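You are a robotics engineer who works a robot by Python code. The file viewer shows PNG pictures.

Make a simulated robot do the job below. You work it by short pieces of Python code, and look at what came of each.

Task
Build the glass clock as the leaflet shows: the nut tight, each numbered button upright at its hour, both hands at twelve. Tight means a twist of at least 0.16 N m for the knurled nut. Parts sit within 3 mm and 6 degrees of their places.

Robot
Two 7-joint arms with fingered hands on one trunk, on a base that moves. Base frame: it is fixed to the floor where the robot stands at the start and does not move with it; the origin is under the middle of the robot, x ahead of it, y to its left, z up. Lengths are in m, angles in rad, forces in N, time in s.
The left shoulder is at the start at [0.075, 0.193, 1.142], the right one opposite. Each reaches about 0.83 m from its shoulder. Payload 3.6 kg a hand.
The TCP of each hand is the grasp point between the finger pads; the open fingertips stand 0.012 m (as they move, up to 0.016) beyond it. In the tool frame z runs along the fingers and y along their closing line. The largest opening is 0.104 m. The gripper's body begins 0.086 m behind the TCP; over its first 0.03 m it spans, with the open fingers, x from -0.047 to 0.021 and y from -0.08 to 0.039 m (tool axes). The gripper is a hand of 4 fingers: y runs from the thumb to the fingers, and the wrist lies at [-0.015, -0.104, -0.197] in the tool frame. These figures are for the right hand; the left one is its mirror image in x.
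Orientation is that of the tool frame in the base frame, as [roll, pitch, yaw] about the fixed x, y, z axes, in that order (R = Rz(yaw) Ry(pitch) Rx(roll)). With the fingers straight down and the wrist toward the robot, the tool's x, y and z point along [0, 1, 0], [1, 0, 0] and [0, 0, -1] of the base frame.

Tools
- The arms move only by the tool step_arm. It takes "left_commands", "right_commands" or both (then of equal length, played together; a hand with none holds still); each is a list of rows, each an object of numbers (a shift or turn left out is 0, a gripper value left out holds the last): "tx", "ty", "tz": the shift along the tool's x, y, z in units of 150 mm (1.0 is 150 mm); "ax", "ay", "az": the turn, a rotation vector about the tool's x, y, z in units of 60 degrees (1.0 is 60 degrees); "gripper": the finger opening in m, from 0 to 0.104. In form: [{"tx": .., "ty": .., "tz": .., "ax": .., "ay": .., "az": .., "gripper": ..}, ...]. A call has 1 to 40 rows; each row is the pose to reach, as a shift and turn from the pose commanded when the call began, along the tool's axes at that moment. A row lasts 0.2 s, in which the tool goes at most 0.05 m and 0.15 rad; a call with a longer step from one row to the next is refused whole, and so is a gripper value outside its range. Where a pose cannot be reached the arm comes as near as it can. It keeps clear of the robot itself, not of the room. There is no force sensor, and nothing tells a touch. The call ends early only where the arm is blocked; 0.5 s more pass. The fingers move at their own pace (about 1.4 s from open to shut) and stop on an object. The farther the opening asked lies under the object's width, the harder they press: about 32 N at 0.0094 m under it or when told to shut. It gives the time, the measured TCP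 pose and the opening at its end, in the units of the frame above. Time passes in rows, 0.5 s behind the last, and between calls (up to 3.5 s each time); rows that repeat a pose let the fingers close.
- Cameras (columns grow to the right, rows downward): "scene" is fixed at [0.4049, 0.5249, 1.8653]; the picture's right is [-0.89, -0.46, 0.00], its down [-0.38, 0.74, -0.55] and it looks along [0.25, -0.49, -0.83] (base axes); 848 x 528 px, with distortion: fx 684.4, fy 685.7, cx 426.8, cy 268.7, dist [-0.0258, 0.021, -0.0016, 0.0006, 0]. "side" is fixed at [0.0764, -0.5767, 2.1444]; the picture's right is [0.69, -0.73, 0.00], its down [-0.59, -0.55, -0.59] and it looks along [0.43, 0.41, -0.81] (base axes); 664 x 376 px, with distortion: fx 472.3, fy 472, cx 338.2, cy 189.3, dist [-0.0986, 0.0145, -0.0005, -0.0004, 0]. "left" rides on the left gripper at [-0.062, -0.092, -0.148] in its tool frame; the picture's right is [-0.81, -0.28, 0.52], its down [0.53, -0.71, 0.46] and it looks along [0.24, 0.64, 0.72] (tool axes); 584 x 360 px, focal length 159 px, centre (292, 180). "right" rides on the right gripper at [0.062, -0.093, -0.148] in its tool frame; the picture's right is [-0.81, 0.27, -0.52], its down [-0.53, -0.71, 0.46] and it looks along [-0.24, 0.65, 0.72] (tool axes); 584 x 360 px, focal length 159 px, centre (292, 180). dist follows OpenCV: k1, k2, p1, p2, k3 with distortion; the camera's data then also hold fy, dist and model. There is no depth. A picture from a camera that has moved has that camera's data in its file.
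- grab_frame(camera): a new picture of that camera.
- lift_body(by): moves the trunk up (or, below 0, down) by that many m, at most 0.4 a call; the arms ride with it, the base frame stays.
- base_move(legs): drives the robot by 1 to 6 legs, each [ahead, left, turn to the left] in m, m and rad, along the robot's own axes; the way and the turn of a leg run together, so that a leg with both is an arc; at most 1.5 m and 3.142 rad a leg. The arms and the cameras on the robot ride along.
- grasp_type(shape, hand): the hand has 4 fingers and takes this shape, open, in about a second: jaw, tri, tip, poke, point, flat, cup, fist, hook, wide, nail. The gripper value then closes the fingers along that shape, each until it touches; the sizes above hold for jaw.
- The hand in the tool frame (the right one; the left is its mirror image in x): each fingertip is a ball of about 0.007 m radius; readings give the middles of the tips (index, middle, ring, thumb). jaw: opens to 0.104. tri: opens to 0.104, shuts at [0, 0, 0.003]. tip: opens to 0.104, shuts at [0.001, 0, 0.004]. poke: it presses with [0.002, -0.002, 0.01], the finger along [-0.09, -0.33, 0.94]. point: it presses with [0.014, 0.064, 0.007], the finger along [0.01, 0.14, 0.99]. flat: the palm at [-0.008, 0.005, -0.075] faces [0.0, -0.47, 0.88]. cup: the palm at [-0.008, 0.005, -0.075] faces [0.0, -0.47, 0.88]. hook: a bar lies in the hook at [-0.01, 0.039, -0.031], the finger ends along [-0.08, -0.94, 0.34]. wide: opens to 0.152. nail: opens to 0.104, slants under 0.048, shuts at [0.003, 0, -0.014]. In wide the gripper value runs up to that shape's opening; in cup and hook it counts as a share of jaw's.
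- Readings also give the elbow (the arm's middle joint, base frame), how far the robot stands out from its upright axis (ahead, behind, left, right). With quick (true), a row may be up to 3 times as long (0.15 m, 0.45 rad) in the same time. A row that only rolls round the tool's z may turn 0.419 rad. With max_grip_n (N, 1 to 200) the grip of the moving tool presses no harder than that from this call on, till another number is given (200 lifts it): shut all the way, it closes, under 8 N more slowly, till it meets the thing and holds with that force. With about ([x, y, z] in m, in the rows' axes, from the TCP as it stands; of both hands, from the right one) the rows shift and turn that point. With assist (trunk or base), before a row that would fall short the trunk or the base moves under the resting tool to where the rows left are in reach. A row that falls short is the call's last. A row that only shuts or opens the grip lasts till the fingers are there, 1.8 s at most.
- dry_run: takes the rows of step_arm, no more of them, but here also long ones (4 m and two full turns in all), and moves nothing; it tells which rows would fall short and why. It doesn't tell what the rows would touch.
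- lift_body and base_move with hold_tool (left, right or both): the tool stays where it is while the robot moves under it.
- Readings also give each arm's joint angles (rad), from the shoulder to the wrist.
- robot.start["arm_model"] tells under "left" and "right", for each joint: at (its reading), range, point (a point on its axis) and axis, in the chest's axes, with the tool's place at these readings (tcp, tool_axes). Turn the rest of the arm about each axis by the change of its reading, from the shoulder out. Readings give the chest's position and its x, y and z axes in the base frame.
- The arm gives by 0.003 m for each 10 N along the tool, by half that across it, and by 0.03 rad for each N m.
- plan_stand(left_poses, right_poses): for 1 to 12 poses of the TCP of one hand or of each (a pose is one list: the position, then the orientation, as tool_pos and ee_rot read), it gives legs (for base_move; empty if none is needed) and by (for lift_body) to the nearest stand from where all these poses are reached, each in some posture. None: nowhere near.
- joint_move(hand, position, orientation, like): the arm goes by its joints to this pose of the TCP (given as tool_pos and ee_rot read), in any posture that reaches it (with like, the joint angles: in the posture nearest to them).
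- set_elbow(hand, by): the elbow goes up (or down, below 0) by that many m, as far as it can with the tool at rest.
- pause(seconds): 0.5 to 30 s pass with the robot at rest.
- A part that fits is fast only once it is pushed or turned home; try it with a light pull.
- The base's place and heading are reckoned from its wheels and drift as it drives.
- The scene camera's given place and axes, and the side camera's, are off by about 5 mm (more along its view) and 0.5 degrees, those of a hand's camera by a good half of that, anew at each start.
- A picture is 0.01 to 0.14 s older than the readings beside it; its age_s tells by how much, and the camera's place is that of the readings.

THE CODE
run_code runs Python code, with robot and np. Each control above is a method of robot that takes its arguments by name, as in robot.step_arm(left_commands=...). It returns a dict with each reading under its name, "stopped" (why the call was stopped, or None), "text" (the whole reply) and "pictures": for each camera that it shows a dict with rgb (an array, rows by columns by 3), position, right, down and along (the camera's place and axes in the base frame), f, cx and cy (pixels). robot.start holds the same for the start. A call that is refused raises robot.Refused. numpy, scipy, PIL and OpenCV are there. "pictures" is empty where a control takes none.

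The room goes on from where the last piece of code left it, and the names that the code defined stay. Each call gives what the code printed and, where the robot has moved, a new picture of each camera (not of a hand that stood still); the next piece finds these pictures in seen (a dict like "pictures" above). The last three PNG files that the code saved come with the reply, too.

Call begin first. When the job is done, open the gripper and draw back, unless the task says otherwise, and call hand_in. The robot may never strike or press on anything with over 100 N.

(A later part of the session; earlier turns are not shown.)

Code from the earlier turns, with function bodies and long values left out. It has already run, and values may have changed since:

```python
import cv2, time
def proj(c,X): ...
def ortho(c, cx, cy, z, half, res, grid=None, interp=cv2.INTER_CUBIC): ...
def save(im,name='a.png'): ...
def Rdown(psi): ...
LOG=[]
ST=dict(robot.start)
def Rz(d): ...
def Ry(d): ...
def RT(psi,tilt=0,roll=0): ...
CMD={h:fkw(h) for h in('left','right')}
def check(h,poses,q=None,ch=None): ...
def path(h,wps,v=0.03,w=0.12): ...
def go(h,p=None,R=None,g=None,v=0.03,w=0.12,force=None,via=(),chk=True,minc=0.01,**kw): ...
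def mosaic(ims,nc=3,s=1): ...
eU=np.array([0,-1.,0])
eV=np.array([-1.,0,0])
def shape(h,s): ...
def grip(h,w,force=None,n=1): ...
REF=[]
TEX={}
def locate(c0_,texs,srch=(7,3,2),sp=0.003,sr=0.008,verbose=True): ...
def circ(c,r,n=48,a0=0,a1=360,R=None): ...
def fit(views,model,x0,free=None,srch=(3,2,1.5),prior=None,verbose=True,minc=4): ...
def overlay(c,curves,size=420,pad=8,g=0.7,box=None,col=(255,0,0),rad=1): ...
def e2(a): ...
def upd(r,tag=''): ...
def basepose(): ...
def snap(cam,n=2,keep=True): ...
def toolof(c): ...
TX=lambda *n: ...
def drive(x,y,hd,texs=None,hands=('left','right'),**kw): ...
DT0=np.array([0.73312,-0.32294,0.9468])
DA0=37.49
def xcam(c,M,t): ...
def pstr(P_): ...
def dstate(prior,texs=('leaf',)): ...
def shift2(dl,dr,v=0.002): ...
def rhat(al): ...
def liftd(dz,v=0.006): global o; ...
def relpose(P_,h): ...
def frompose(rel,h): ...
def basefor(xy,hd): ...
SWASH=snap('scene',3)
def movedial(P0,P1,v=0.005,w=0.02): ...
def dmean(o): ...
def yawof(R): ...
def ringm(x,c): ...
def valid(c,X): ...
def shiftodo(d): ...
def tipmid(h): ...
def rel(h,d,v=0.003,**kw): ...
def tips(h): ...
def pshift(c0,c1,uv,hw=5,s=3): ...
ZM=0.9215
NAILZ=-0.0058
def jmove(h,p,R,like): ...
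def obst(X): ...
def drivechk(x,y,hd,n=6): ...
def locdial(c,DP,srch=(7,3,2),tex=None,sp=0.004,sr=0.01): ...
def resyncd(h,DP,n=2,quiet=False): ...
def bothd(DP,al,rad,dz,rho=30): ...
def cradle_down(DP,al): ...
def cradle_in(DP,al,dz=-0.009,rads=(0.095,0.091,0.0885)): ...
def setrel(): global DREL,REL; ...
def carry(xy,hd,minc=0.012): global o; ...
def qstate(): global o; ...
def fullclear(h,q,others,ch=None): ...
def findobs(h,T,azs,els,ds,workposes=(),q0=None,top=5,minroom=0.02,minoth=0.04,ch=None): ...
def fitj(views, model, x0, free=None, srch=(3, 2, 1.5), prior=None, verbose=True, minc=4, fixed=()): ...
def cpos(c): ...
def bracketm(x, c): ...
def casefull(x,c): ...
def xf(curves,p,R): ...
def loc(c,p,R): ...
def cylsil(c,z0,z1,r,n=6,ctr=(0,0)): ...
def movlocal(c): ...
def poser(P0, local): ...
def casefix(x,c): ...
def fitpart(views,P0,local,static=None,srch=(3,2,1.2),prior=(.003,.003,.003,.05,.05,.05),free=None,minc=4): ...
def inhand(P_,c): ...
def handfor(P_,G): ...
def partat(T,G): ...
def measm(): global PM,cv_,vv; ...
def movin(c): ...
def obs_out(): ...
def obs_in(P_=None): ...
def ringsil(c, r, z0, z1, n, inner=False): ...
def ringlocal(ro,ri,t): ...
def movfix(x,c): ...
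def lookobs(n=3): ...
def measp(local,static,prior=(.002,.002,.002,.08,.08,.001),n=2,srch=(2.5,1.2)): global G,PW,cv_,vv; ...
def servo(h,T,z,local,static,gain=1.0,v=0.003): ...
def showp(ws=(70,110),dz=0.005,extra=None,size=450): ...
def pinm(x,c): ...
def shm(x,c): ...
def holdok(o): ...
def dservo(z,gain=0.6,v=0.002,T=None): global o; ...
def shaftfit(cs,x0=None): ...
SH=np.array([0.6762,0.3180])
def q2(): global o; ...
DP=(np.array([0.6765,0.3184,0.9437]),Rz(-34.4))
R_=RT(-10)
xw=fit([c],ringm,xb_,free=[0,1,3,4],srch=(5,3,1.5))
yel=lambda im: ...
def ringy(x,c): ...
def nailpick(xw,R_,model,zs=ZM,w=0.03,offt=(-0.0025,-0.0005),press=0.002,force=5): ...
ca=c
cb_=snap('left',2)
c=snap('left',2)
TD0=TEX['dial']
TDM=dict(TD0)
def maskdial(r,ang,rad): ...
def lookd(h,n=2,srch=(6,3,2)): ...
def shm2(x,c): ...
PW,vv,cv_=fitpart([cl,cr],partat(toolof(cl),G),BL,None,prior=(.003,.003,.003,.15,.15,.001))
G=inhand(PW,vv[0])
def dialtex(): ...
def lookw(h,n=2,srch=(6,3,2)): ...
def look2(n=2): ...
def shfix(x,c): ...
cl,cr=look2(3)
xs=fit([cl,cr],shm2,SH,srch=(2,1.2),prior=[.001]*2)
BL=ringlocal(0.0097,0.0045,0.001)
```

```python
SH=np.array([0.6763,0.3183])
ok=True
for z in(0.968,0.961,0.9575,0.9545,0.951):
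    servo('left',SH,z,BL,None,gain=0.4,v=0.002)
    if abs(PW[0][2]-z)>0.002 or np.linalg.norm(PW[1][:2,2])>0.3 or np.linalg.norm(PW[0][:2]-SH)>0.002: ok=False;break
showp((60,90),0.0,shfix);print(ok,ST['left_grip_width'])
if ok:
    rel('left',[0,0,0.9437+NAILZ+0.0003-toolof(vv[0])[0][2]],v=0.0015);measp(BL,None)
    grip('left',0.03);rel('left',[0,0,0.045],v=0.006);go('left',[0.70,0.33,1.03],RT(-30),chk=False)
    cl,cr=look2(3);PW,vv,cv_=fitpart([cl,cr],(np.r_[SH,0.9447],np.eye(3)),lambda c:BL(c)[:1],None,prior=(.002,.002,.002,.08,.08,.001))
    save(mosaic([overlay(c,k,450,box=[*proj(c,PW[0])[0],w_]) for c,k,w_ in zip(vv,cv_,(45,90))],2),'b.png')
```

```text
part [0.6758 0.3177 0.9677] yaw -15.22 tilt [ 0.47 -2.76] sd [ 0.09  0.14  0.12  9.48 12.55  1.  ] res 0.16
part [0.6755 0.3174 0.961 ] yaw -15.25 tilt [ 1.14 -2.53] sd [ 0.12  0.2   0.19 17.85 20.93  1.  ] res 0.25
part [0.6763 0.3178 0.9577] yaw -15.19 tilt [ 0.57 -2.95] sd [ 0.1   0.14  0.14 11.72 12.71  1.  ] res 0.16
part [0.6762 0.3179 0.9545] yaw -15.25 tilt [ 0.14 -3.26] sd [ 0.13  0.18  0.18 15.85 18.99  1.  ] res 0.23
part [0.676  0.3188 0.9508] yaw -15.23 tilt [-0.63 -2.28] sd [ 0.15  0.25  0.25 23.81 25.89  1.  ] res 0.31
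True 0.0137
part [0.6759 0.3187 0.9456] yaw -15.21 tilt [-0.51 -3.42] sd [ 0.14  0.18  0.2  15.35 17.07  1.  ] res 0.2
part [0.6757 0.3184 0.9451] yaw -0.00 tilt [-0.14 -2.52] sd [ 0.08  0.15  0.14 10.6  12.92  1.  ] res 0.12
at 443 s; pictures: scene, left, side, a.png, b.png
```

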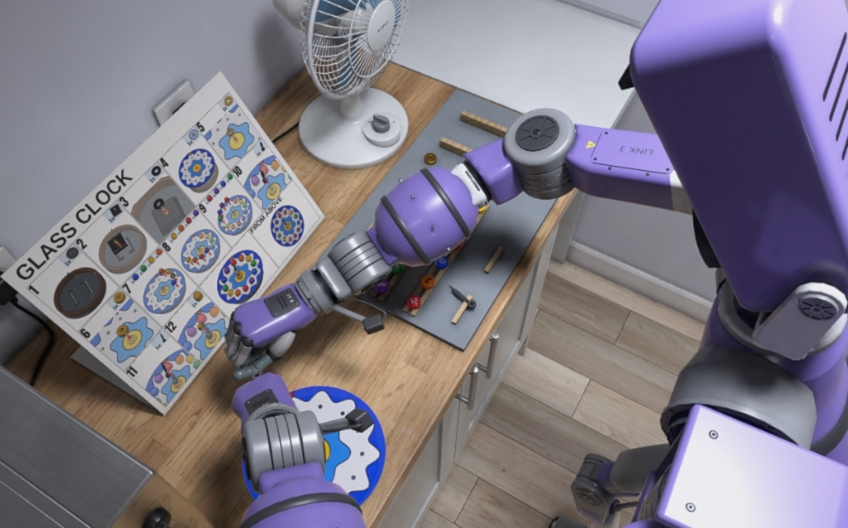

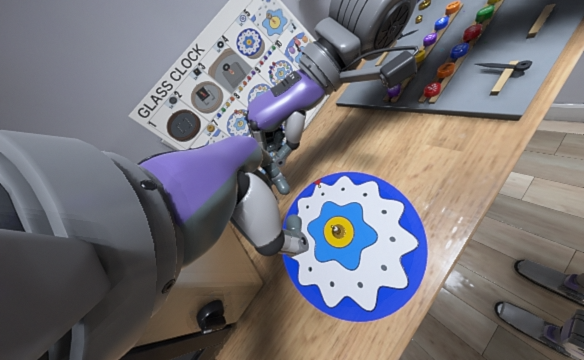

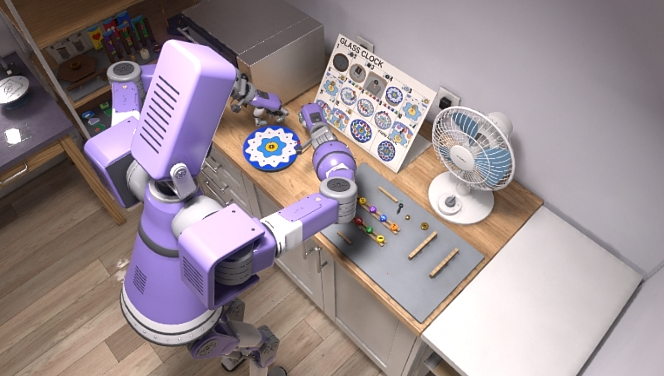

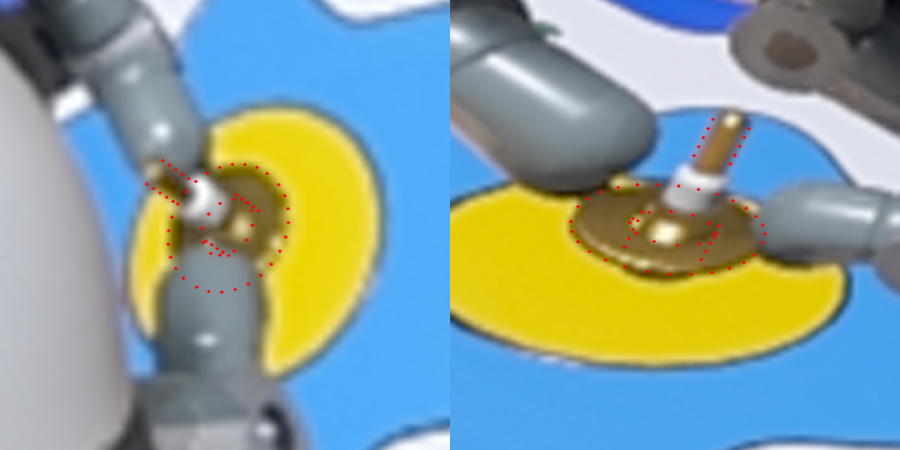

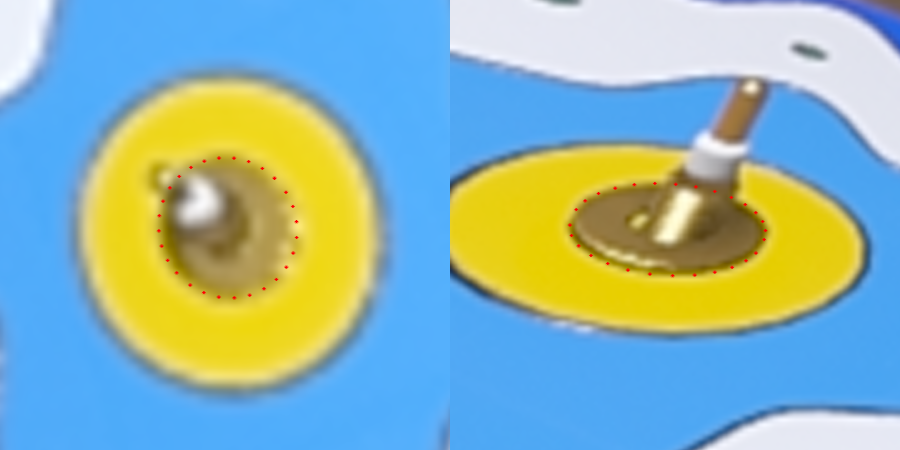

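```python
obs_out();shape('left','tri');go('left',[0.68,0.12,1.08],RT(-15),g=0.04)
go('right',[0.64,-0.27,1.12],RT(10,15))
print(drivechk(0.29,-0.08,0));drive(0.29,-0.08,0.0,texs=TX('leaf'))
go('right',[0.80,-0.43,1.0],RT(20,25),via=[([0.74,-0.45,1.08],None)])
go('left',[0.80,-0.20,0.99],RT(-10),minc=0)
cl=locate(snap('left',3),TX('leaf'));cr=locate(snap('right',3),TX('leaf'))
def nutm(x,c):
    p=x[:3];l=loc(c,p,np.eye(3));return [(*cu,yel) for cu in xf([ringsil(l,x[3],-x[4],0,36)],p,np.eye(3))]
xn,vv=fitj([cl,cr,REF[0],REF[4],REF[5]],nutm,[0.793,-0.246,0.929,0.012,0.007],prior=[.004]*5,srch=(3,2,1.2))
save(mosaic([overlay(c,nutm(xn,c),350,pad=8) for c in vv[:4]],4))
```

```text
(0.106, 'fan/fing')
odo fix [[0.7, -0.6, -0.2]] [0.04]
base [ 0.2883 -0.0805  0.0013]
locate: few {'leaf': 0}
locate: few {'leaf': 3}
fitj [0.79157, -0.24461, 0.93102, 0.01106, 0.00454] sd [0.37 0.66 0.84 0.09 0.45] res 0.08 150
at 457 s; pictures: scene, right, left, side, a.png
```

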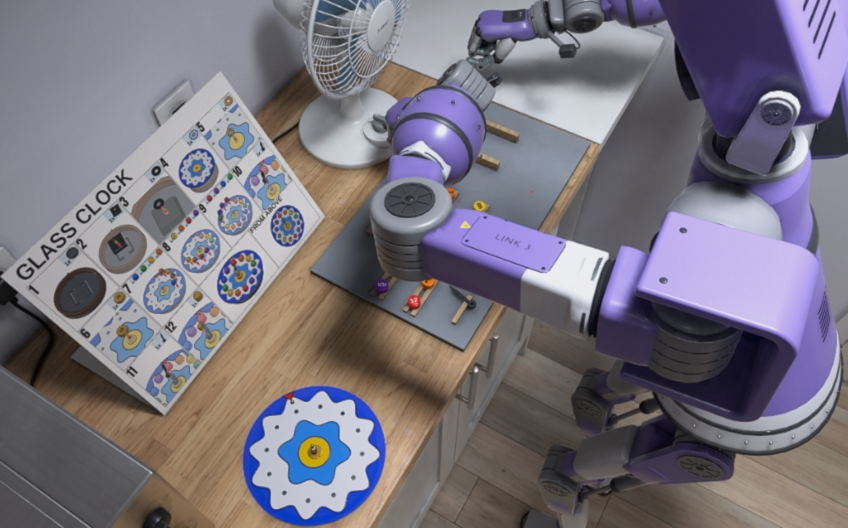

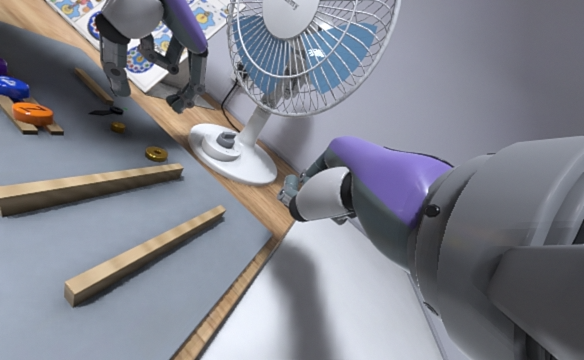

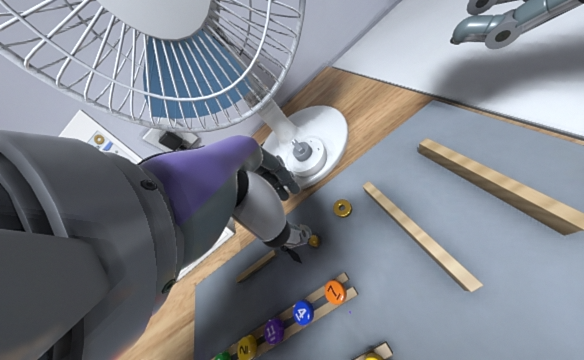

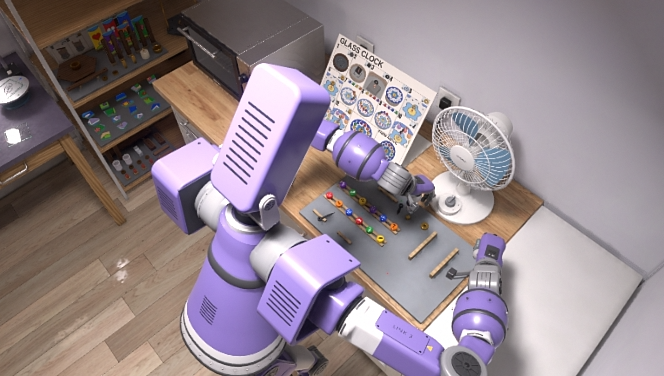

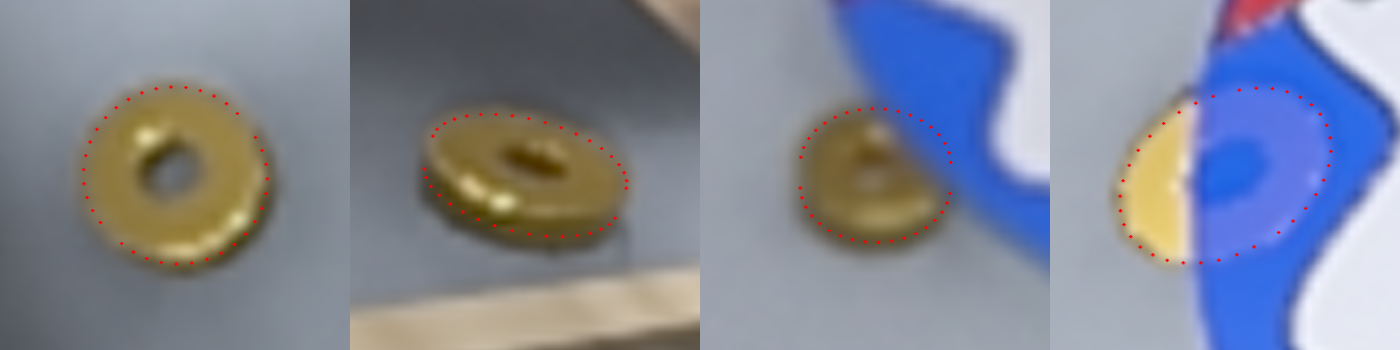

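```python
def nutm(x,c):
    p=x[:3];l=loc(c,p,np.eye(3));return xf([ringsil(l,x[3],-x[4],0,36)],p,np.eye(3))
xn,vv=fitj([cl,cr,SWASH],nutm,[0.792,-0.2446,0.929,0.0118,0.007],prior=[.004]*5,srch=(1.5,1.2))
ims=[overlay(c,nutm(xn,c),330,pad=8) for c in vv[:2]]
xn1=fit([cl],nutm,[*xn[:2],ZM+xn[4],xn[3],xn[4]],free=[0,1],srch=(2,1.2))
R_=RT(-10);TIPZ=0.0124;zc=ZM+TIPZ-0.0005
CMD['left']=cl['tool']
go('left',np.r_[xn1[:2],zc+0.02],R_,v=0.015,g=0.036,chk=False);go('left',np.r_[xn1[:2],zc+0.005],R_,v=0.004,chk=False)
c=snap('left',2);x=fit([c],nutm,xn1,free=[0,1],srch=(2.5,1.2));p,R=c['tool'];e=x[:2]-(p+R@[0,-0.0005,0])[:2];print('err',e*1e3,p)
go('left',CMD['left'][0]+np.r_[0.7*e,zc-0.0008-(p[2]+CMD['left'][0][2])/2],None,v=0.002,chk=False)
c=snap('left',2);x=fit([c],nutm,x,free=[0,1],srch=(2,1.2));p,R=c['tool'];print('in tool',R.T@(x[:3]-p),p,CMD['left'][0])
ims.append(overlay(c,nutm(x,c),330,pad=18))
grip('left',0.0,force=6);upd(robot.pause(seconds=0.7));print(ST['left_grip_width'],ST['left_fingertips'])
rel('left',[0,0,0.015],v=0.003);print(ST['left_grip_width'])
c=snap('left',2);cr=snap('right',2);ims.append(overlay(cr,[],330,box=[*proj(cr,c['tool'][0])[0],70]));save(np.hstack(ims))
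```

```text
fitj [0.79172, -0.24441, 0.93195, 0.01142, 0.00796] sd [0.42 0.76 0.97 0.12 0.35] res 0.07 104
fit [0.79389, -0.24378, 0.92946, 0.01142, 0.00796] sd(mm) [0.15 0.15] res 0.16 n 31
fit [0.79392, -0.24273, 0.92946, 0.01142, 0.00796] sd(mm) [0.25 0.25] res 0.29 n 33
err [ 0.6821 -0.8669] [ 0.7937 -0.242   0.9391]
fit [0.79347, -0.24273, 0.92946, 0.01142, 0.00796] sd(mm) [0.19 0.17] res 0.19 n 31
in tool [-0.0001 -0.0001  0.0047] [ 0.7936 -0.2426  0.9341] [ 0.7944 -0.2444  0.9323]
0.0165 [[-0.0078, 0.0134, 0.0042], [0.0085, 0.0128, 0.004], [0.0252, -0.0062, -0.0644], [-0.0003, -0.0186, 0.0031]]
0.0151
at 465 s; pictures: scene, left, side, a.png
```

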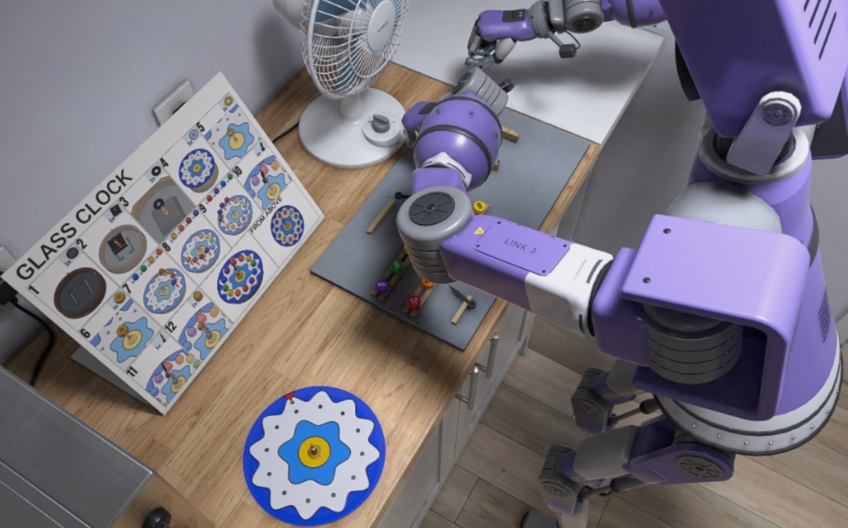

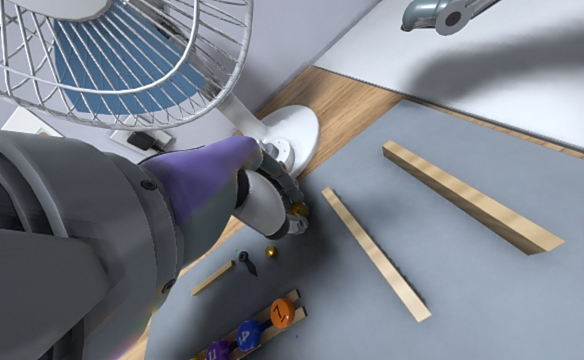

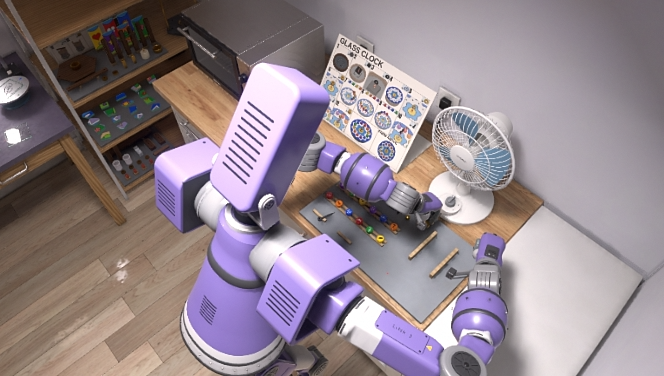

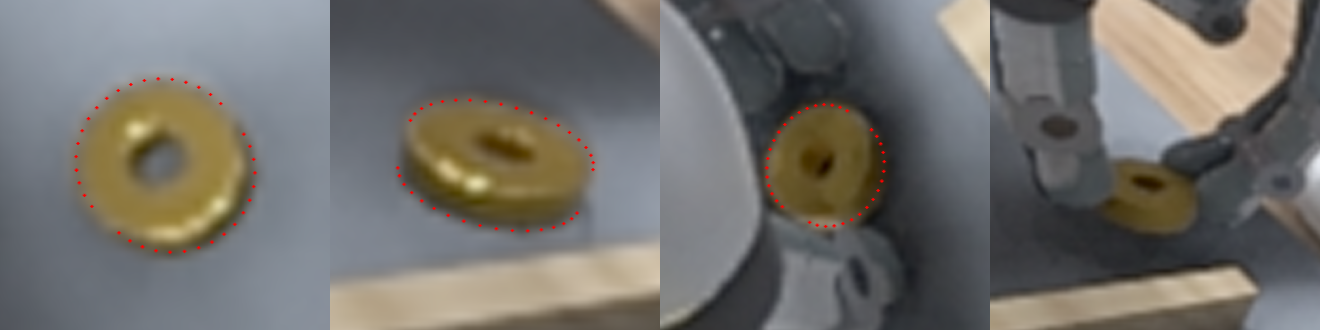

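```python
def nutlocal(c): return [ringsil(c,0.0116,-0.0078,0,36),circ([0,0,0],0.004,12)]
G=(np.array([0,-0.001,0.0047]),Rdown(0).T)
upd(robot.pause(seconds=1.5));print(ST['left_grip_width'],ST['left_fingertips'])
cl=snap('left',3);cr=snap('right',3)
PW,vv,cv_=fitpart([cl,cr],partat(toolof(cl),G),nutlocal,None,prior=(.003,.003,.003,.2,.2,.001),srch=(3,2,1.5,1.2),minc=3);print(inhand(PW,vv[0])[0])
showp((45,50),0.004)
```

```text
0.0151 [[-0.0086, 0.0158, 0.004], [0.0085, 0.0128, 0.004], [0.0253, -0.005, -0.0657], [-0.0019, -0.0172, 0.0028]]
part [ 0.7924 -0.2457  0.9445] yaw -10.13 tilt [-1.44 -0.52] sd [ 1.23  1.15  1.37 24.11 30.3   1.  ] res 0.2
[-0.0021 -0.0013  0.0036]
at 467 s; pictures: scene, side, a.png
```

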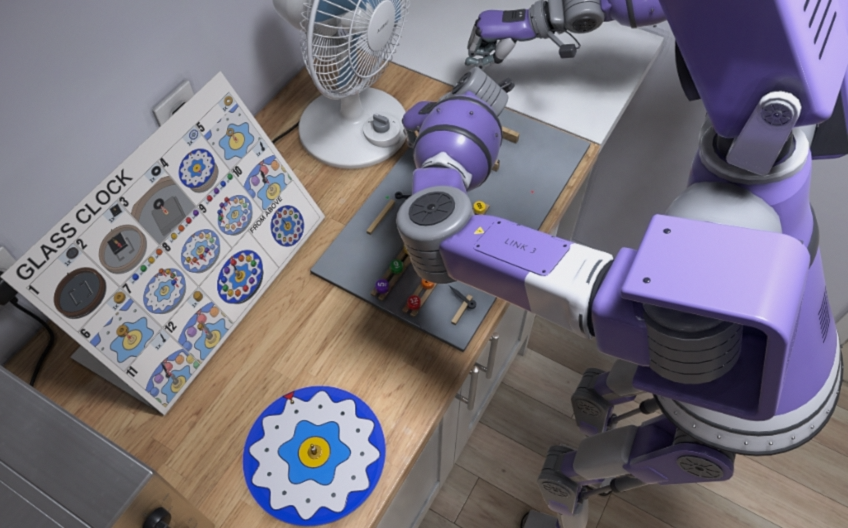

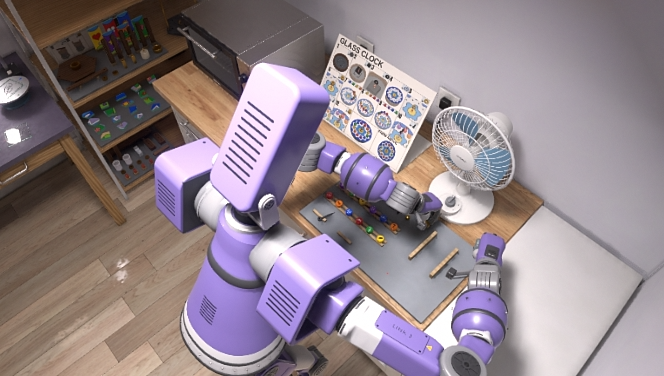

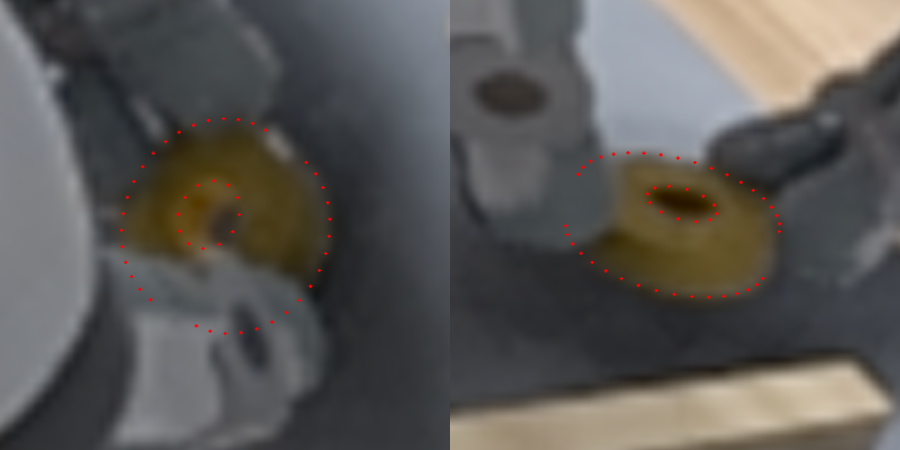

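```python
G=(np.array([-0.0015,-0.0012,0.004]),Rdown(0).T)
rel('left',[0,0,0.04],v=0.008);go('left',[0.72,-0.02,1.04],RT(-10),v=0.02,minc=0)
go('right',[0.70,-0.36,1.12],RT(10,15),via=[([0.78,-0.44,1.08],None)])
print(drivechk(0.22,0.10,0));drive(0.22,0.10,0.0,texs=TX('leaf'));print(ST['left_grip_width'])
go('left',*handfor((np.r_[SH,0.990],Rz(-5)),G),via=[([0.68,0.27,1.03],None)],v=0.02,chk=False)
obs_in()
measp(nutlocal,None,prior=(.003,.003,.003,.1,.1,.001),n=3,srch=(3,2,1.2));measp(nutlocal,None,n=3);print(G[0])
showp((60,90),0.012,shfix)
```

```text
Traceback (most recent call last):
  File "code99", line 4, in <module>
    go('right',[0.70,-0.36,1.12],RT(10,15),via=[([0.78,-0.44,1.08],None)])
    ~~^^^^^^^^^^^^^^^^^^^^^^^^^^^^^^^^^^^^^^^^^^^^^^^^^^^^^^^^^^^^^^^^^^^^
  File "code9", line 80, in go
    if c['err']>0.004 or c['room'][0]<minc or c['other'][0]<0.0: raise RuntimeError(str(c))
                                                                 ^^^^^^^^^^^^^^^^^^^^^^^^^^
RuntimeError: {'err': np.float64(0.0042), 'room': (0.085, 'fan/fing'), 'other': (0.214, 'cam/cam'), 'q': array([ 1.31,  1.65, -1.04,  2.43, -2.19,  0.85, -2.26]), 'margin': 0.09}
at 471 s; pictures: scene, left, side
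```

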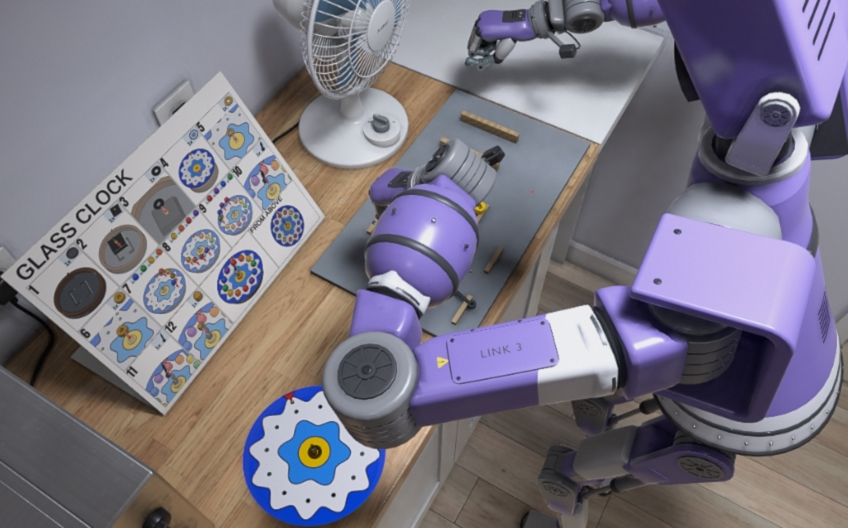

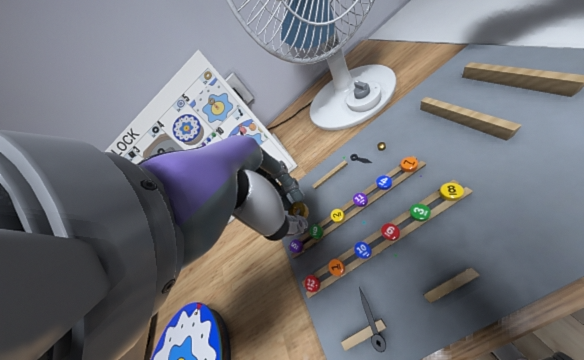

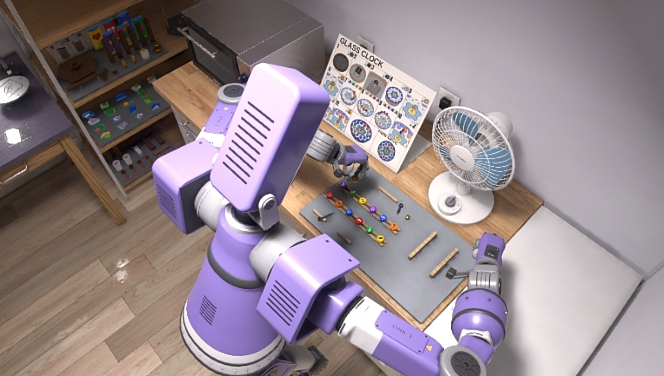

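```python
go('right',[0.75,-0.38,1.10],RT(10,15),via=[([0.78,-0.44,1.07],None)])
print(drivechk(0.22,0.10,0));drive(0.22,0.10,0.0,texs=TX('leaf'));print(ST['left_grip_width'])
go('left',*handfor((np.r_[SH,0.990],Rz(-5)),G),via=[([0.68,0.27,1.03],None)],v=0.02,chk=False)
obs_in()
measp(nutlocal,None,prior=(.003,.003,.003,.1,.1,.001),n=3,srch=(3,2,1.2));measp(nutlocal,None,n=3);print(G[0])
showp((60,90),0.012,shfix)
```

```text
!! ['right hand out of reach, approached as far as the arm can: row 3 (row 3: joint 7 at its end (1 is at the shoulder); short by 0.009 m and 0.0 rad)']
Traceback (most recent call last):
  File "code100", line 2, in <module>
    go('right',[0.75,-0.38,1.10],RT(10,15),via=[([0.78,-0.44,1.07],None)])
    ~~^^^^^^^^^^^^^^^^^^^^^^^^^^^^^^^^^^^^^^^^^^^^^^^^^^^^^^^^^^^^^^^^^^^^
  File "code9", line 81, in go
    return play(h,ps,g,force,**kw)
  File "code34", line 74, in play
    print('!!',[l for l in r['text'].split('\n') if 'short' in l or 'block' in l]);sync(h);raise RuntimeError('move fell short')
                                                                                           ^^^^^^^^^^^^^^^^^^^^^^^^^^^^^^^^^^^^^
RuntimeError: move fell short
at 472 s; pictures: scene, right, side
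```

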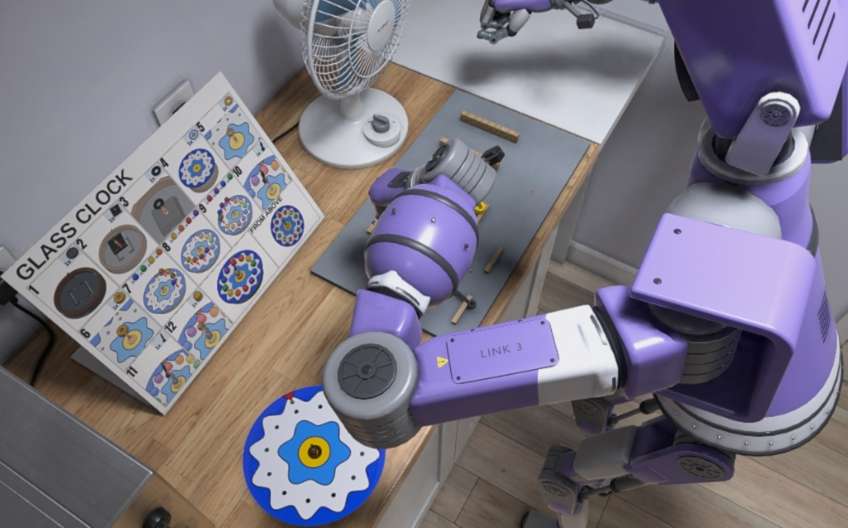

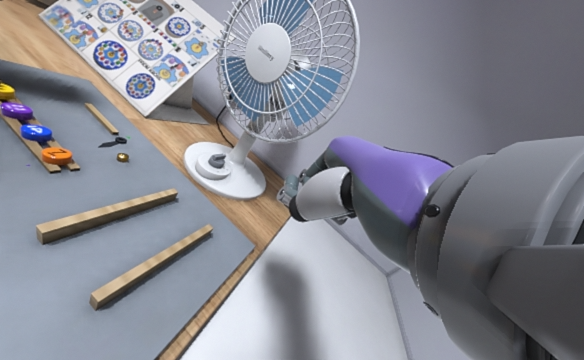

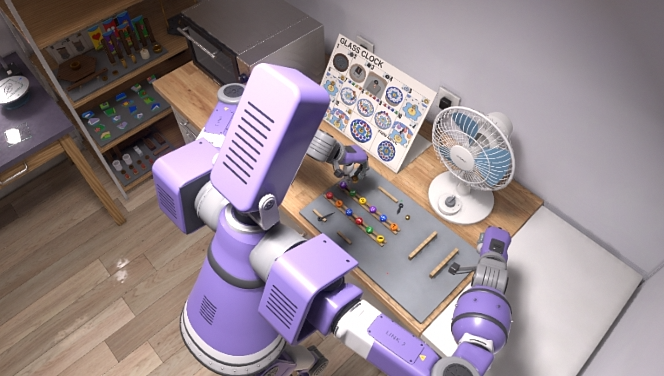

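```python
import inspect
print(basepose())
print(check('right',path('right',[([0.74,-0.38,1.11],RT(0,12))])))
go('right',[0.74,-0.38,1.11],RT(0,12))
print(ST['right_joint angles'],drivechk(0.22,0.10,0.0))
```

```text
[ 0.2884 -0.0807  0.0013]
{'err': np.float64(0.0), 'room': (0.083, 'fan/fing'), 'other': (0.205, 'cam/cam'), 'q': array([ 1.53,  1.49, -1.24,  2.29, -2.25,  1.05, -2.16]), 'margin': 0.22}
[1.518, 1.487, -1.232, 2.29, -2.262, 1.047, -2.159] (0.077, 'case/fing')
at 474 s; pictures: scene, right, left, side
```

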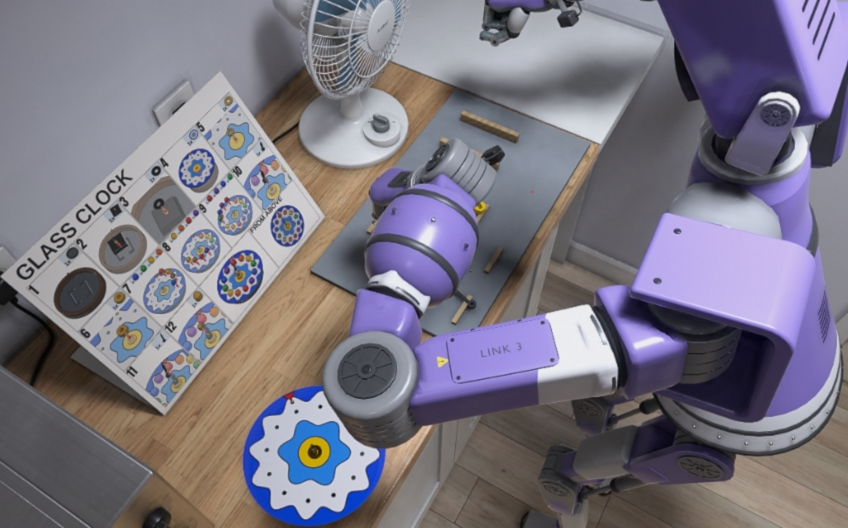

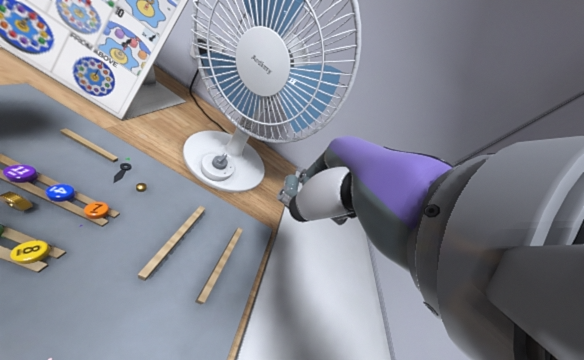

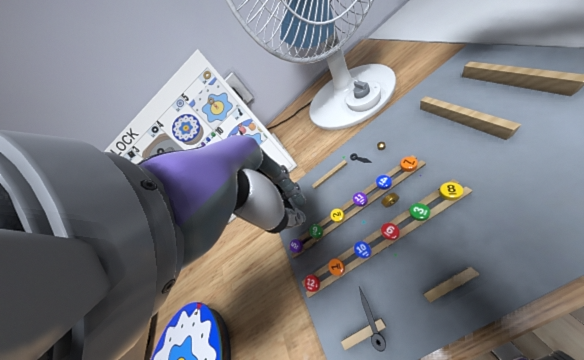

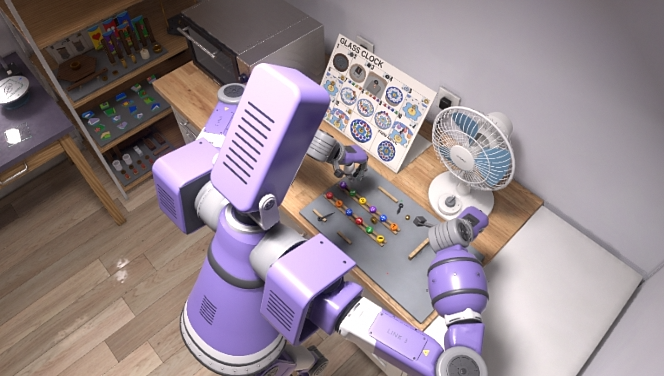

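```python
cl=snap('left',3);cr=snap('right',3)
print(ST['left_grip_width'],ST['left_fingertips'])
a=overlay(cl,[],450,box=[390,200,60]);b=overlay(cl,[],450,box=[295,215,70]);c_=overlay(cr,[],450,box=[25,203,60])
r0=ortho(REF[0],0.70,-0.10,0.93,0.135,0.0006,grid=0.05)
sd=snap('side',3)
d=ortho(sd,0.70,-0.10,0.93,0.135,0.0006,grid=0.05);e=ortho(cl,0.70,-0.10,0.93,0.135,0.0006,grid=0.05)
save(mosaic([a,b,c_,r0,d,e],3))
```

```text
0.0109 [[-0.0088, 0.0099, 0.0035], [0.0094, 0.0081, 0.0022], [0.025, -0.005, -0.0651], [-0.0012, -0.0081, 0.0003]]
at 474 s; pictures: a.png
```

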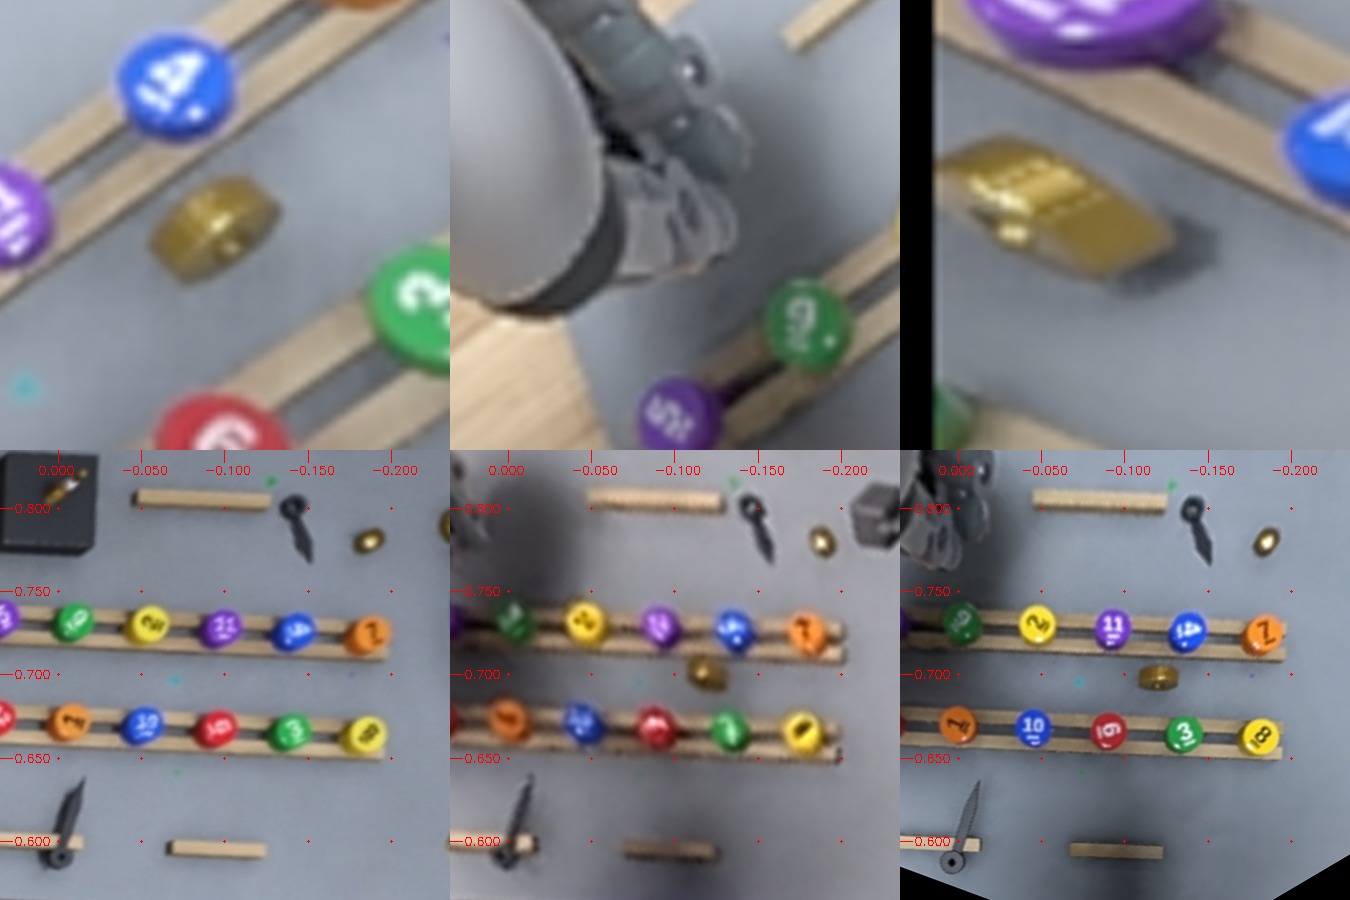

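```python
for tag,r in LOG[-16:]:
    print(r['t'],r['left_tool_pos'],r['left_ee_rot'],r['left_grip_width'],r['left_shape'],(np.array(r['left_fingertips'])[[0,1,3]]*1e3).round(1).tolist())
print(ST['text'])
```

```text
450.3 [0.6789, 0.1263, 1.0805] [-3.139, 0.002, 1.328] 0.0406 tri [[-9.0, 27.0, 4.0], [8.8, 27.1, 4.4], [-0.8, -28.3, 3.0]]
451.6 [0.6801, 0.1254, 1.0796] [-3.139, 0.002, 1.326] 0.0406 tri [[-9.0, 27.0, 4.0], [8.8, 27.1, 4.4], [-0.8, -28.3, 3.0]]
454.1 [0.7518, -0.0467, 1.0806] [-3.138, 0.0, 1.332] 0.0406 tri [[-9.0, 27.0, 4.0], [8.8, 27.1, 4.4], [-0.8, -28.3, 3.0]]
455.8 [0.7517, -0.0465, 1.0809] [-3.139, 0.0, 1.332] 0.0406 tri [[-9.0, 27.0, 4.0], [8.8, 27.1, 4.4], [-0.8, -28.3, 3.0]]
457.4 [0.8057, -0.193, 0.9889] [-3.139, -0.007, 1.414] 0.0406 tri [[-9.0, 27.0, 4.0], [8.8, 27.1, 4.4], [-0.8, -28.3, 3.0]]
459.2 [0.8003, -0.2341, 0.9534] [3.137, 0.007, 1.411] 0.0358 tri [[-8.3, 24.2, 4.0], [9.0, 24.3, 3.6], [-0.6, -26.0, 3.8]]
460.4 [0.7998, -0.2345, 0.939] [3.138, 0.007, 1.411] 0.0358 tri [[-8.3, 24.2, 4.0], [9.0, 24.3, 3.6], [-0.6, -26.0, 3.8]]
461.5 [0.7995, -0.235, 0.9331] [3.138, 0.007, 1.411] 0.0358 tri [[-8.3, 24.2, 4.0], [9.0, 24.3, 3.6], [-0.6, -26.0, 3.8]]
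463.2 [0.7996, -0.2348, 0.9334] [3.138, 0.009, 1.411] 0.0152 tri [[-9.0, 14.1, 3.2], [8.5, 12.8, 4.0], [-0.3, -18.6, 3.1]]
463.9 [0.7996, -0.2345, 0.9332] [3.138, 0.007, 1.411] 0.0165 tri [[-7.8, 13.4, 4.2], [8.5, 12.8, 4.0], [-0.3, -18.6, 3.1]]
465.3 [0.8008, -0.236, 0.9478] [3.137, 0.007, 1.411] 0.0151 tri [[-8.6, 15.8, 4.0], [8.5, 12.8, 4.0], [-1.9, -17.2, 2.8]]
466.8 [0.8006, -0.2361, 0.9474] [3.138, 0.007, 1.411] 0.0151 tri [[-8.6, 15.8, 4.0], [8.5, 12.8, 4.0], [-1.9, -17.2, 2.8]]
468.2 [0.8012, -0.2328, 0.987] [3.138, 0.007, 1.411] 0.0151 tri [[-8.6, 15.8, 4.0], [8.5, 12.8, 4.0], [-1.9, -17.2, 2.8]]
471.2 [0.72, -0.011, 1.0395] [3.137, 0.009, 1.411] 0.0155 tri [[-9.0, 14.5, 3.6], [9.7, 12.5, 3.7], [-0.3, -15.8, 2.6]]
472.3 [0.7203, -0.0115, 1.0392] [3.138, 0.007, 1.411] 0.0155 tri [[-9.0, 14.5, 3.6], [9.7, 12.5, 3.7], [-0.3, -15.8, 2.6]]
473.5 [0.7204, -0.0115, 1.0393] [3.138, 0.007, 1.411] 0.0109 tri [[-8.8, 9.9, 3.5], [9.4, 8.1, 2.2], [-1.2, -8.1, 0.3]]
t: 473.5
left_tool_pos: [0.7204, -0.0115, 1.0393]
left_ee_rot: [3.138, 0.007, 1.411]
left_grip_width: 0.0109
left_shape: tri
left_fingertips: [[-0.0088, 0.0099, 0.0035], [0.0094, 0.0081, 0.0022], [0.025, -0.005, -0.0651], [-0.0012, -0.0081, 0.0003]]
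left_joint angles: [1.635, 0.737, -1.504, 2.238, 0.782, -1.442, 1.346]
left_elbow: [0.5631, 0.3061, 1.2284]
right_tool_pos: [0.7503, -0.3727, 1.1087]
right_ee_rot: [2.93, 0.006, 1.589]
right_grip_width: 0.096
right_shape: fist
right_fingertips: [[0.0057, -0.0056, -0.058], [-0.0091, -0.0075, -0.0573], [-0.0251, -0.0093, -0.0628], [0.0199, 0.0178, -0.0188]]
right_joint angles: [1.518, 1.487, -1.232, 2.29, -2.262, 1.047, -2.159]
right_elbow: [0.3891, -0.583, 1.2703]
right joints allow a turn about the tool's z of: [5.585, -0.524]
trunk travel left (down, up): [-0.501, 0.035]
robot x, y, heading: [0.2918, -0.0815, 0.019]
stands out: [0.483, 0.26, 0.444, 0.568]
chest position: [0.3044, -0.0815, 1.2827]
chest axes: [[0.9647, 0.0214, -0.2625], [-0.0222, 0.9998, -0.0001], [0.2624, 0.0059, 0.9649]]
at 474 s; pictures: none, as the robot has not moved
```

```python
for psi in(-90,-75):
    print(psi,check('left',path('left',[([0.70,-0.12,0.99],RT(psi)),([0.698,-0.12,0.937],RT(psi)),([0.695,-0.24,0.94],RT(psi)),([0.695,-0.24,0.935],RT(psi,0,40))])))
    print(psi,check('left',path('left',[([0.70,-0.12,0.99],RT(psi)),([0.695,-0.24,0.94],RT(psi)),([0.695,-0.24,0.935],RT(psi,0,-40))])))
shape('left','tip')
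go('left',[0.70,-0.12,0.99],RT(-90),g=0.04,force=5)
print(ST['left_joint angles'],ST['left_fingertips'])
cl=snap('left',3)
save(mosaic([overlay(cl,[],500,box=[*proj(cl,[0.698,-0.12,0.933])[0],60]),ortho(cl,0.70,-0.12,0.933,0.05,0.0002,grid=0.02)],2))
print(list(TEX))
```

```text
-90 {'err': np.float64(0.0), 'room': (-0.0, 'mat/fing'), 'other': (0.124, 'fore/cam'), 'q': array([ 1.34,  0.22, -1.69,  1.88,  0.25, -0.97,  0.17]), 'margin': 0.62}
-90 {'err': np.float64(0.0014), 'room': (-0.019, 'mat/fing'), 'other': (0.137, 'fore/cam'), 'q': array([ 1.44, -0.34, -1.3 ,  0.19,  2.  , -1.51, -0.95]), 'margin': 0.07}
-75 {'err': np.float64(0.0), 'room': (-0.0, 'mat/fing'), 'other': (0.108, 'fore/cam'), 'q': array([ 1.39,  0.1 , -1.77,  1.84,  0.17, -1.23,  0.47]), 'margin': 0.5}
-75 {'err': np.float64(0.0), 'room': (-0.019, 'mat/fing'), 'other': (0.128, 'fore/cam'), 'q': array([ 1.33,  0.03, -1.32,  0.91,  1.94, -1.17, -0.48]), 'margin': 0.43}
[1.627, 0.543, -1.6, 1.778, 1.63, -0.866, -0.442] [[0.0002, 0.0274, 0.0043], [0.0087, -0.004, -0.0473], [0.0251, -0.0068, -0.0549], [-0.0003, -0.0285, 0.003]]
['leaf', 'counter', 'dial']
at 478 s; pictures: scene, left, side, a.png
```

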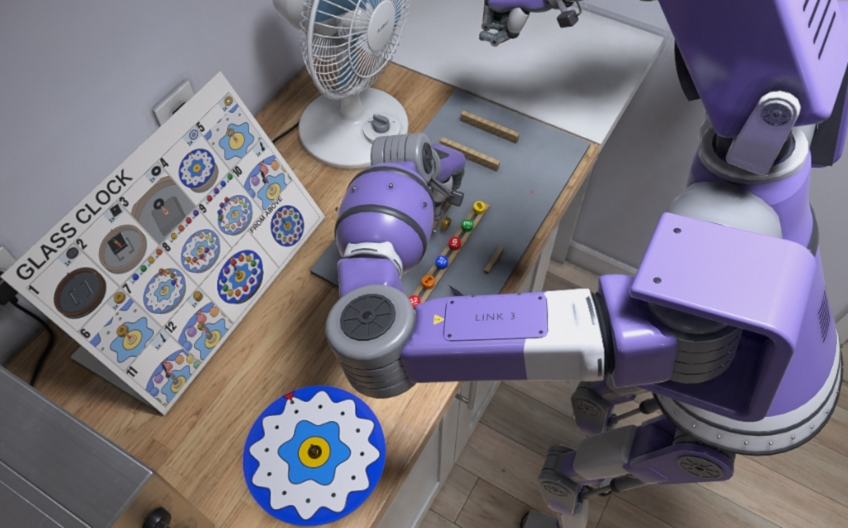

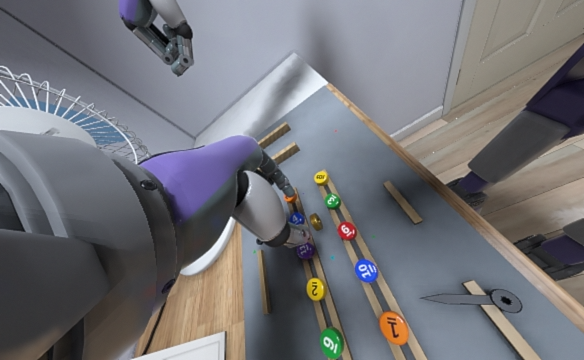

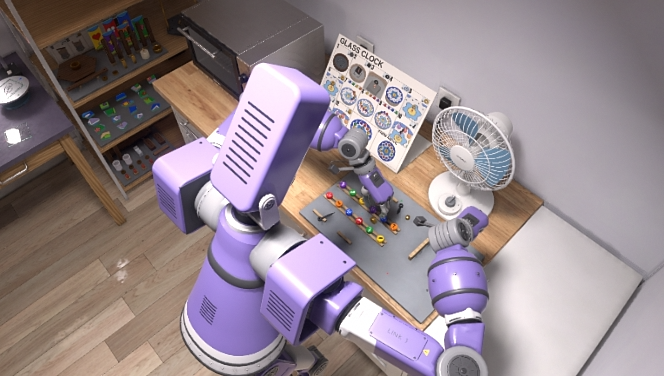

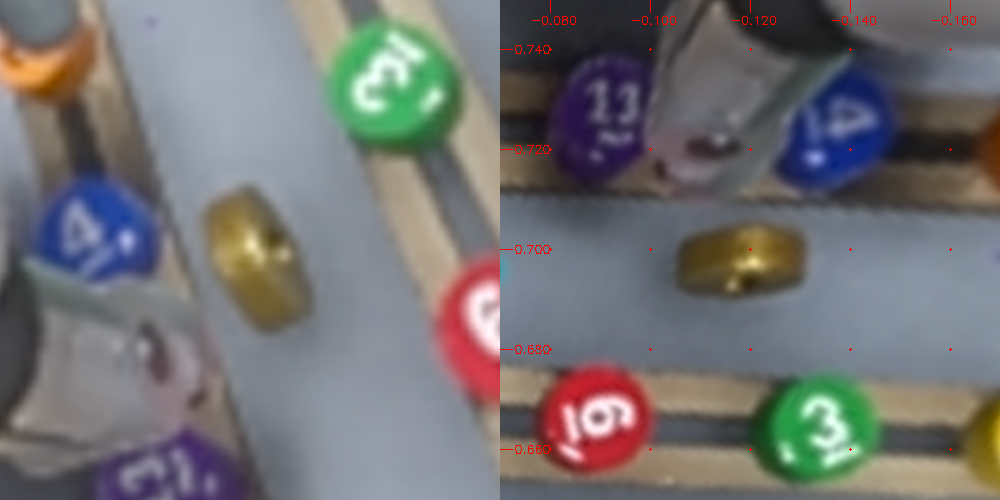

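```python
def standm(x,c):
    R_=Rz(np.degrees(x[3]))@Ry(-90);p=x[:3]+R_@[0,0,0.0039]
    return xf([ringsil(loc(c,p,R_),0.0116,-0.0078,0,36)],p,R_)
xn=fit([cl],standm,[0.698,-0.1185,ZM+0.0116,0],free=[0,1,3],prior=[.01,.01,.01,.3])
a=overlay(cl,standm(xn,cl),450)
CMD['left']=cl['tool'];ps=-90+np.degrees(xn[3]);print(ps)
go('left',[xn[0],xn[1],0.962],RT(ps),v=0.01,g=0.036,chk=False)
c2=snap('left',3);xn=fit([c2],standm,xn,free=[0,1,3],prior=[.01,.01,.01,.3]);p,R=c2['tool'];print(R.T@(xn[:3]-p),p,tips('left'))
save(mosaic([a,overlay(c2,standm(xn,c2),450,pad=25)],2))
```

```text
fit [0.69726, -0.1181, 0.9331, -0.04951] sd(mm) [ 0.1   0.21 13.7 ] res 0.08 n 36
-92.8368019265357
fit [0.69726, -0.11874, 0.9331, -0.04408] sd(mm) [ 0.09  0.24 17.  ] res 0.05 n 32
[0.0009 0.0001 0.0286] [ 0.6965 -0.1186  0.9617] [ -0.9  25.3   3.5  -0.5 -26.5   2.6]
at 479 s; pictures: scene, left, side, a.png
```

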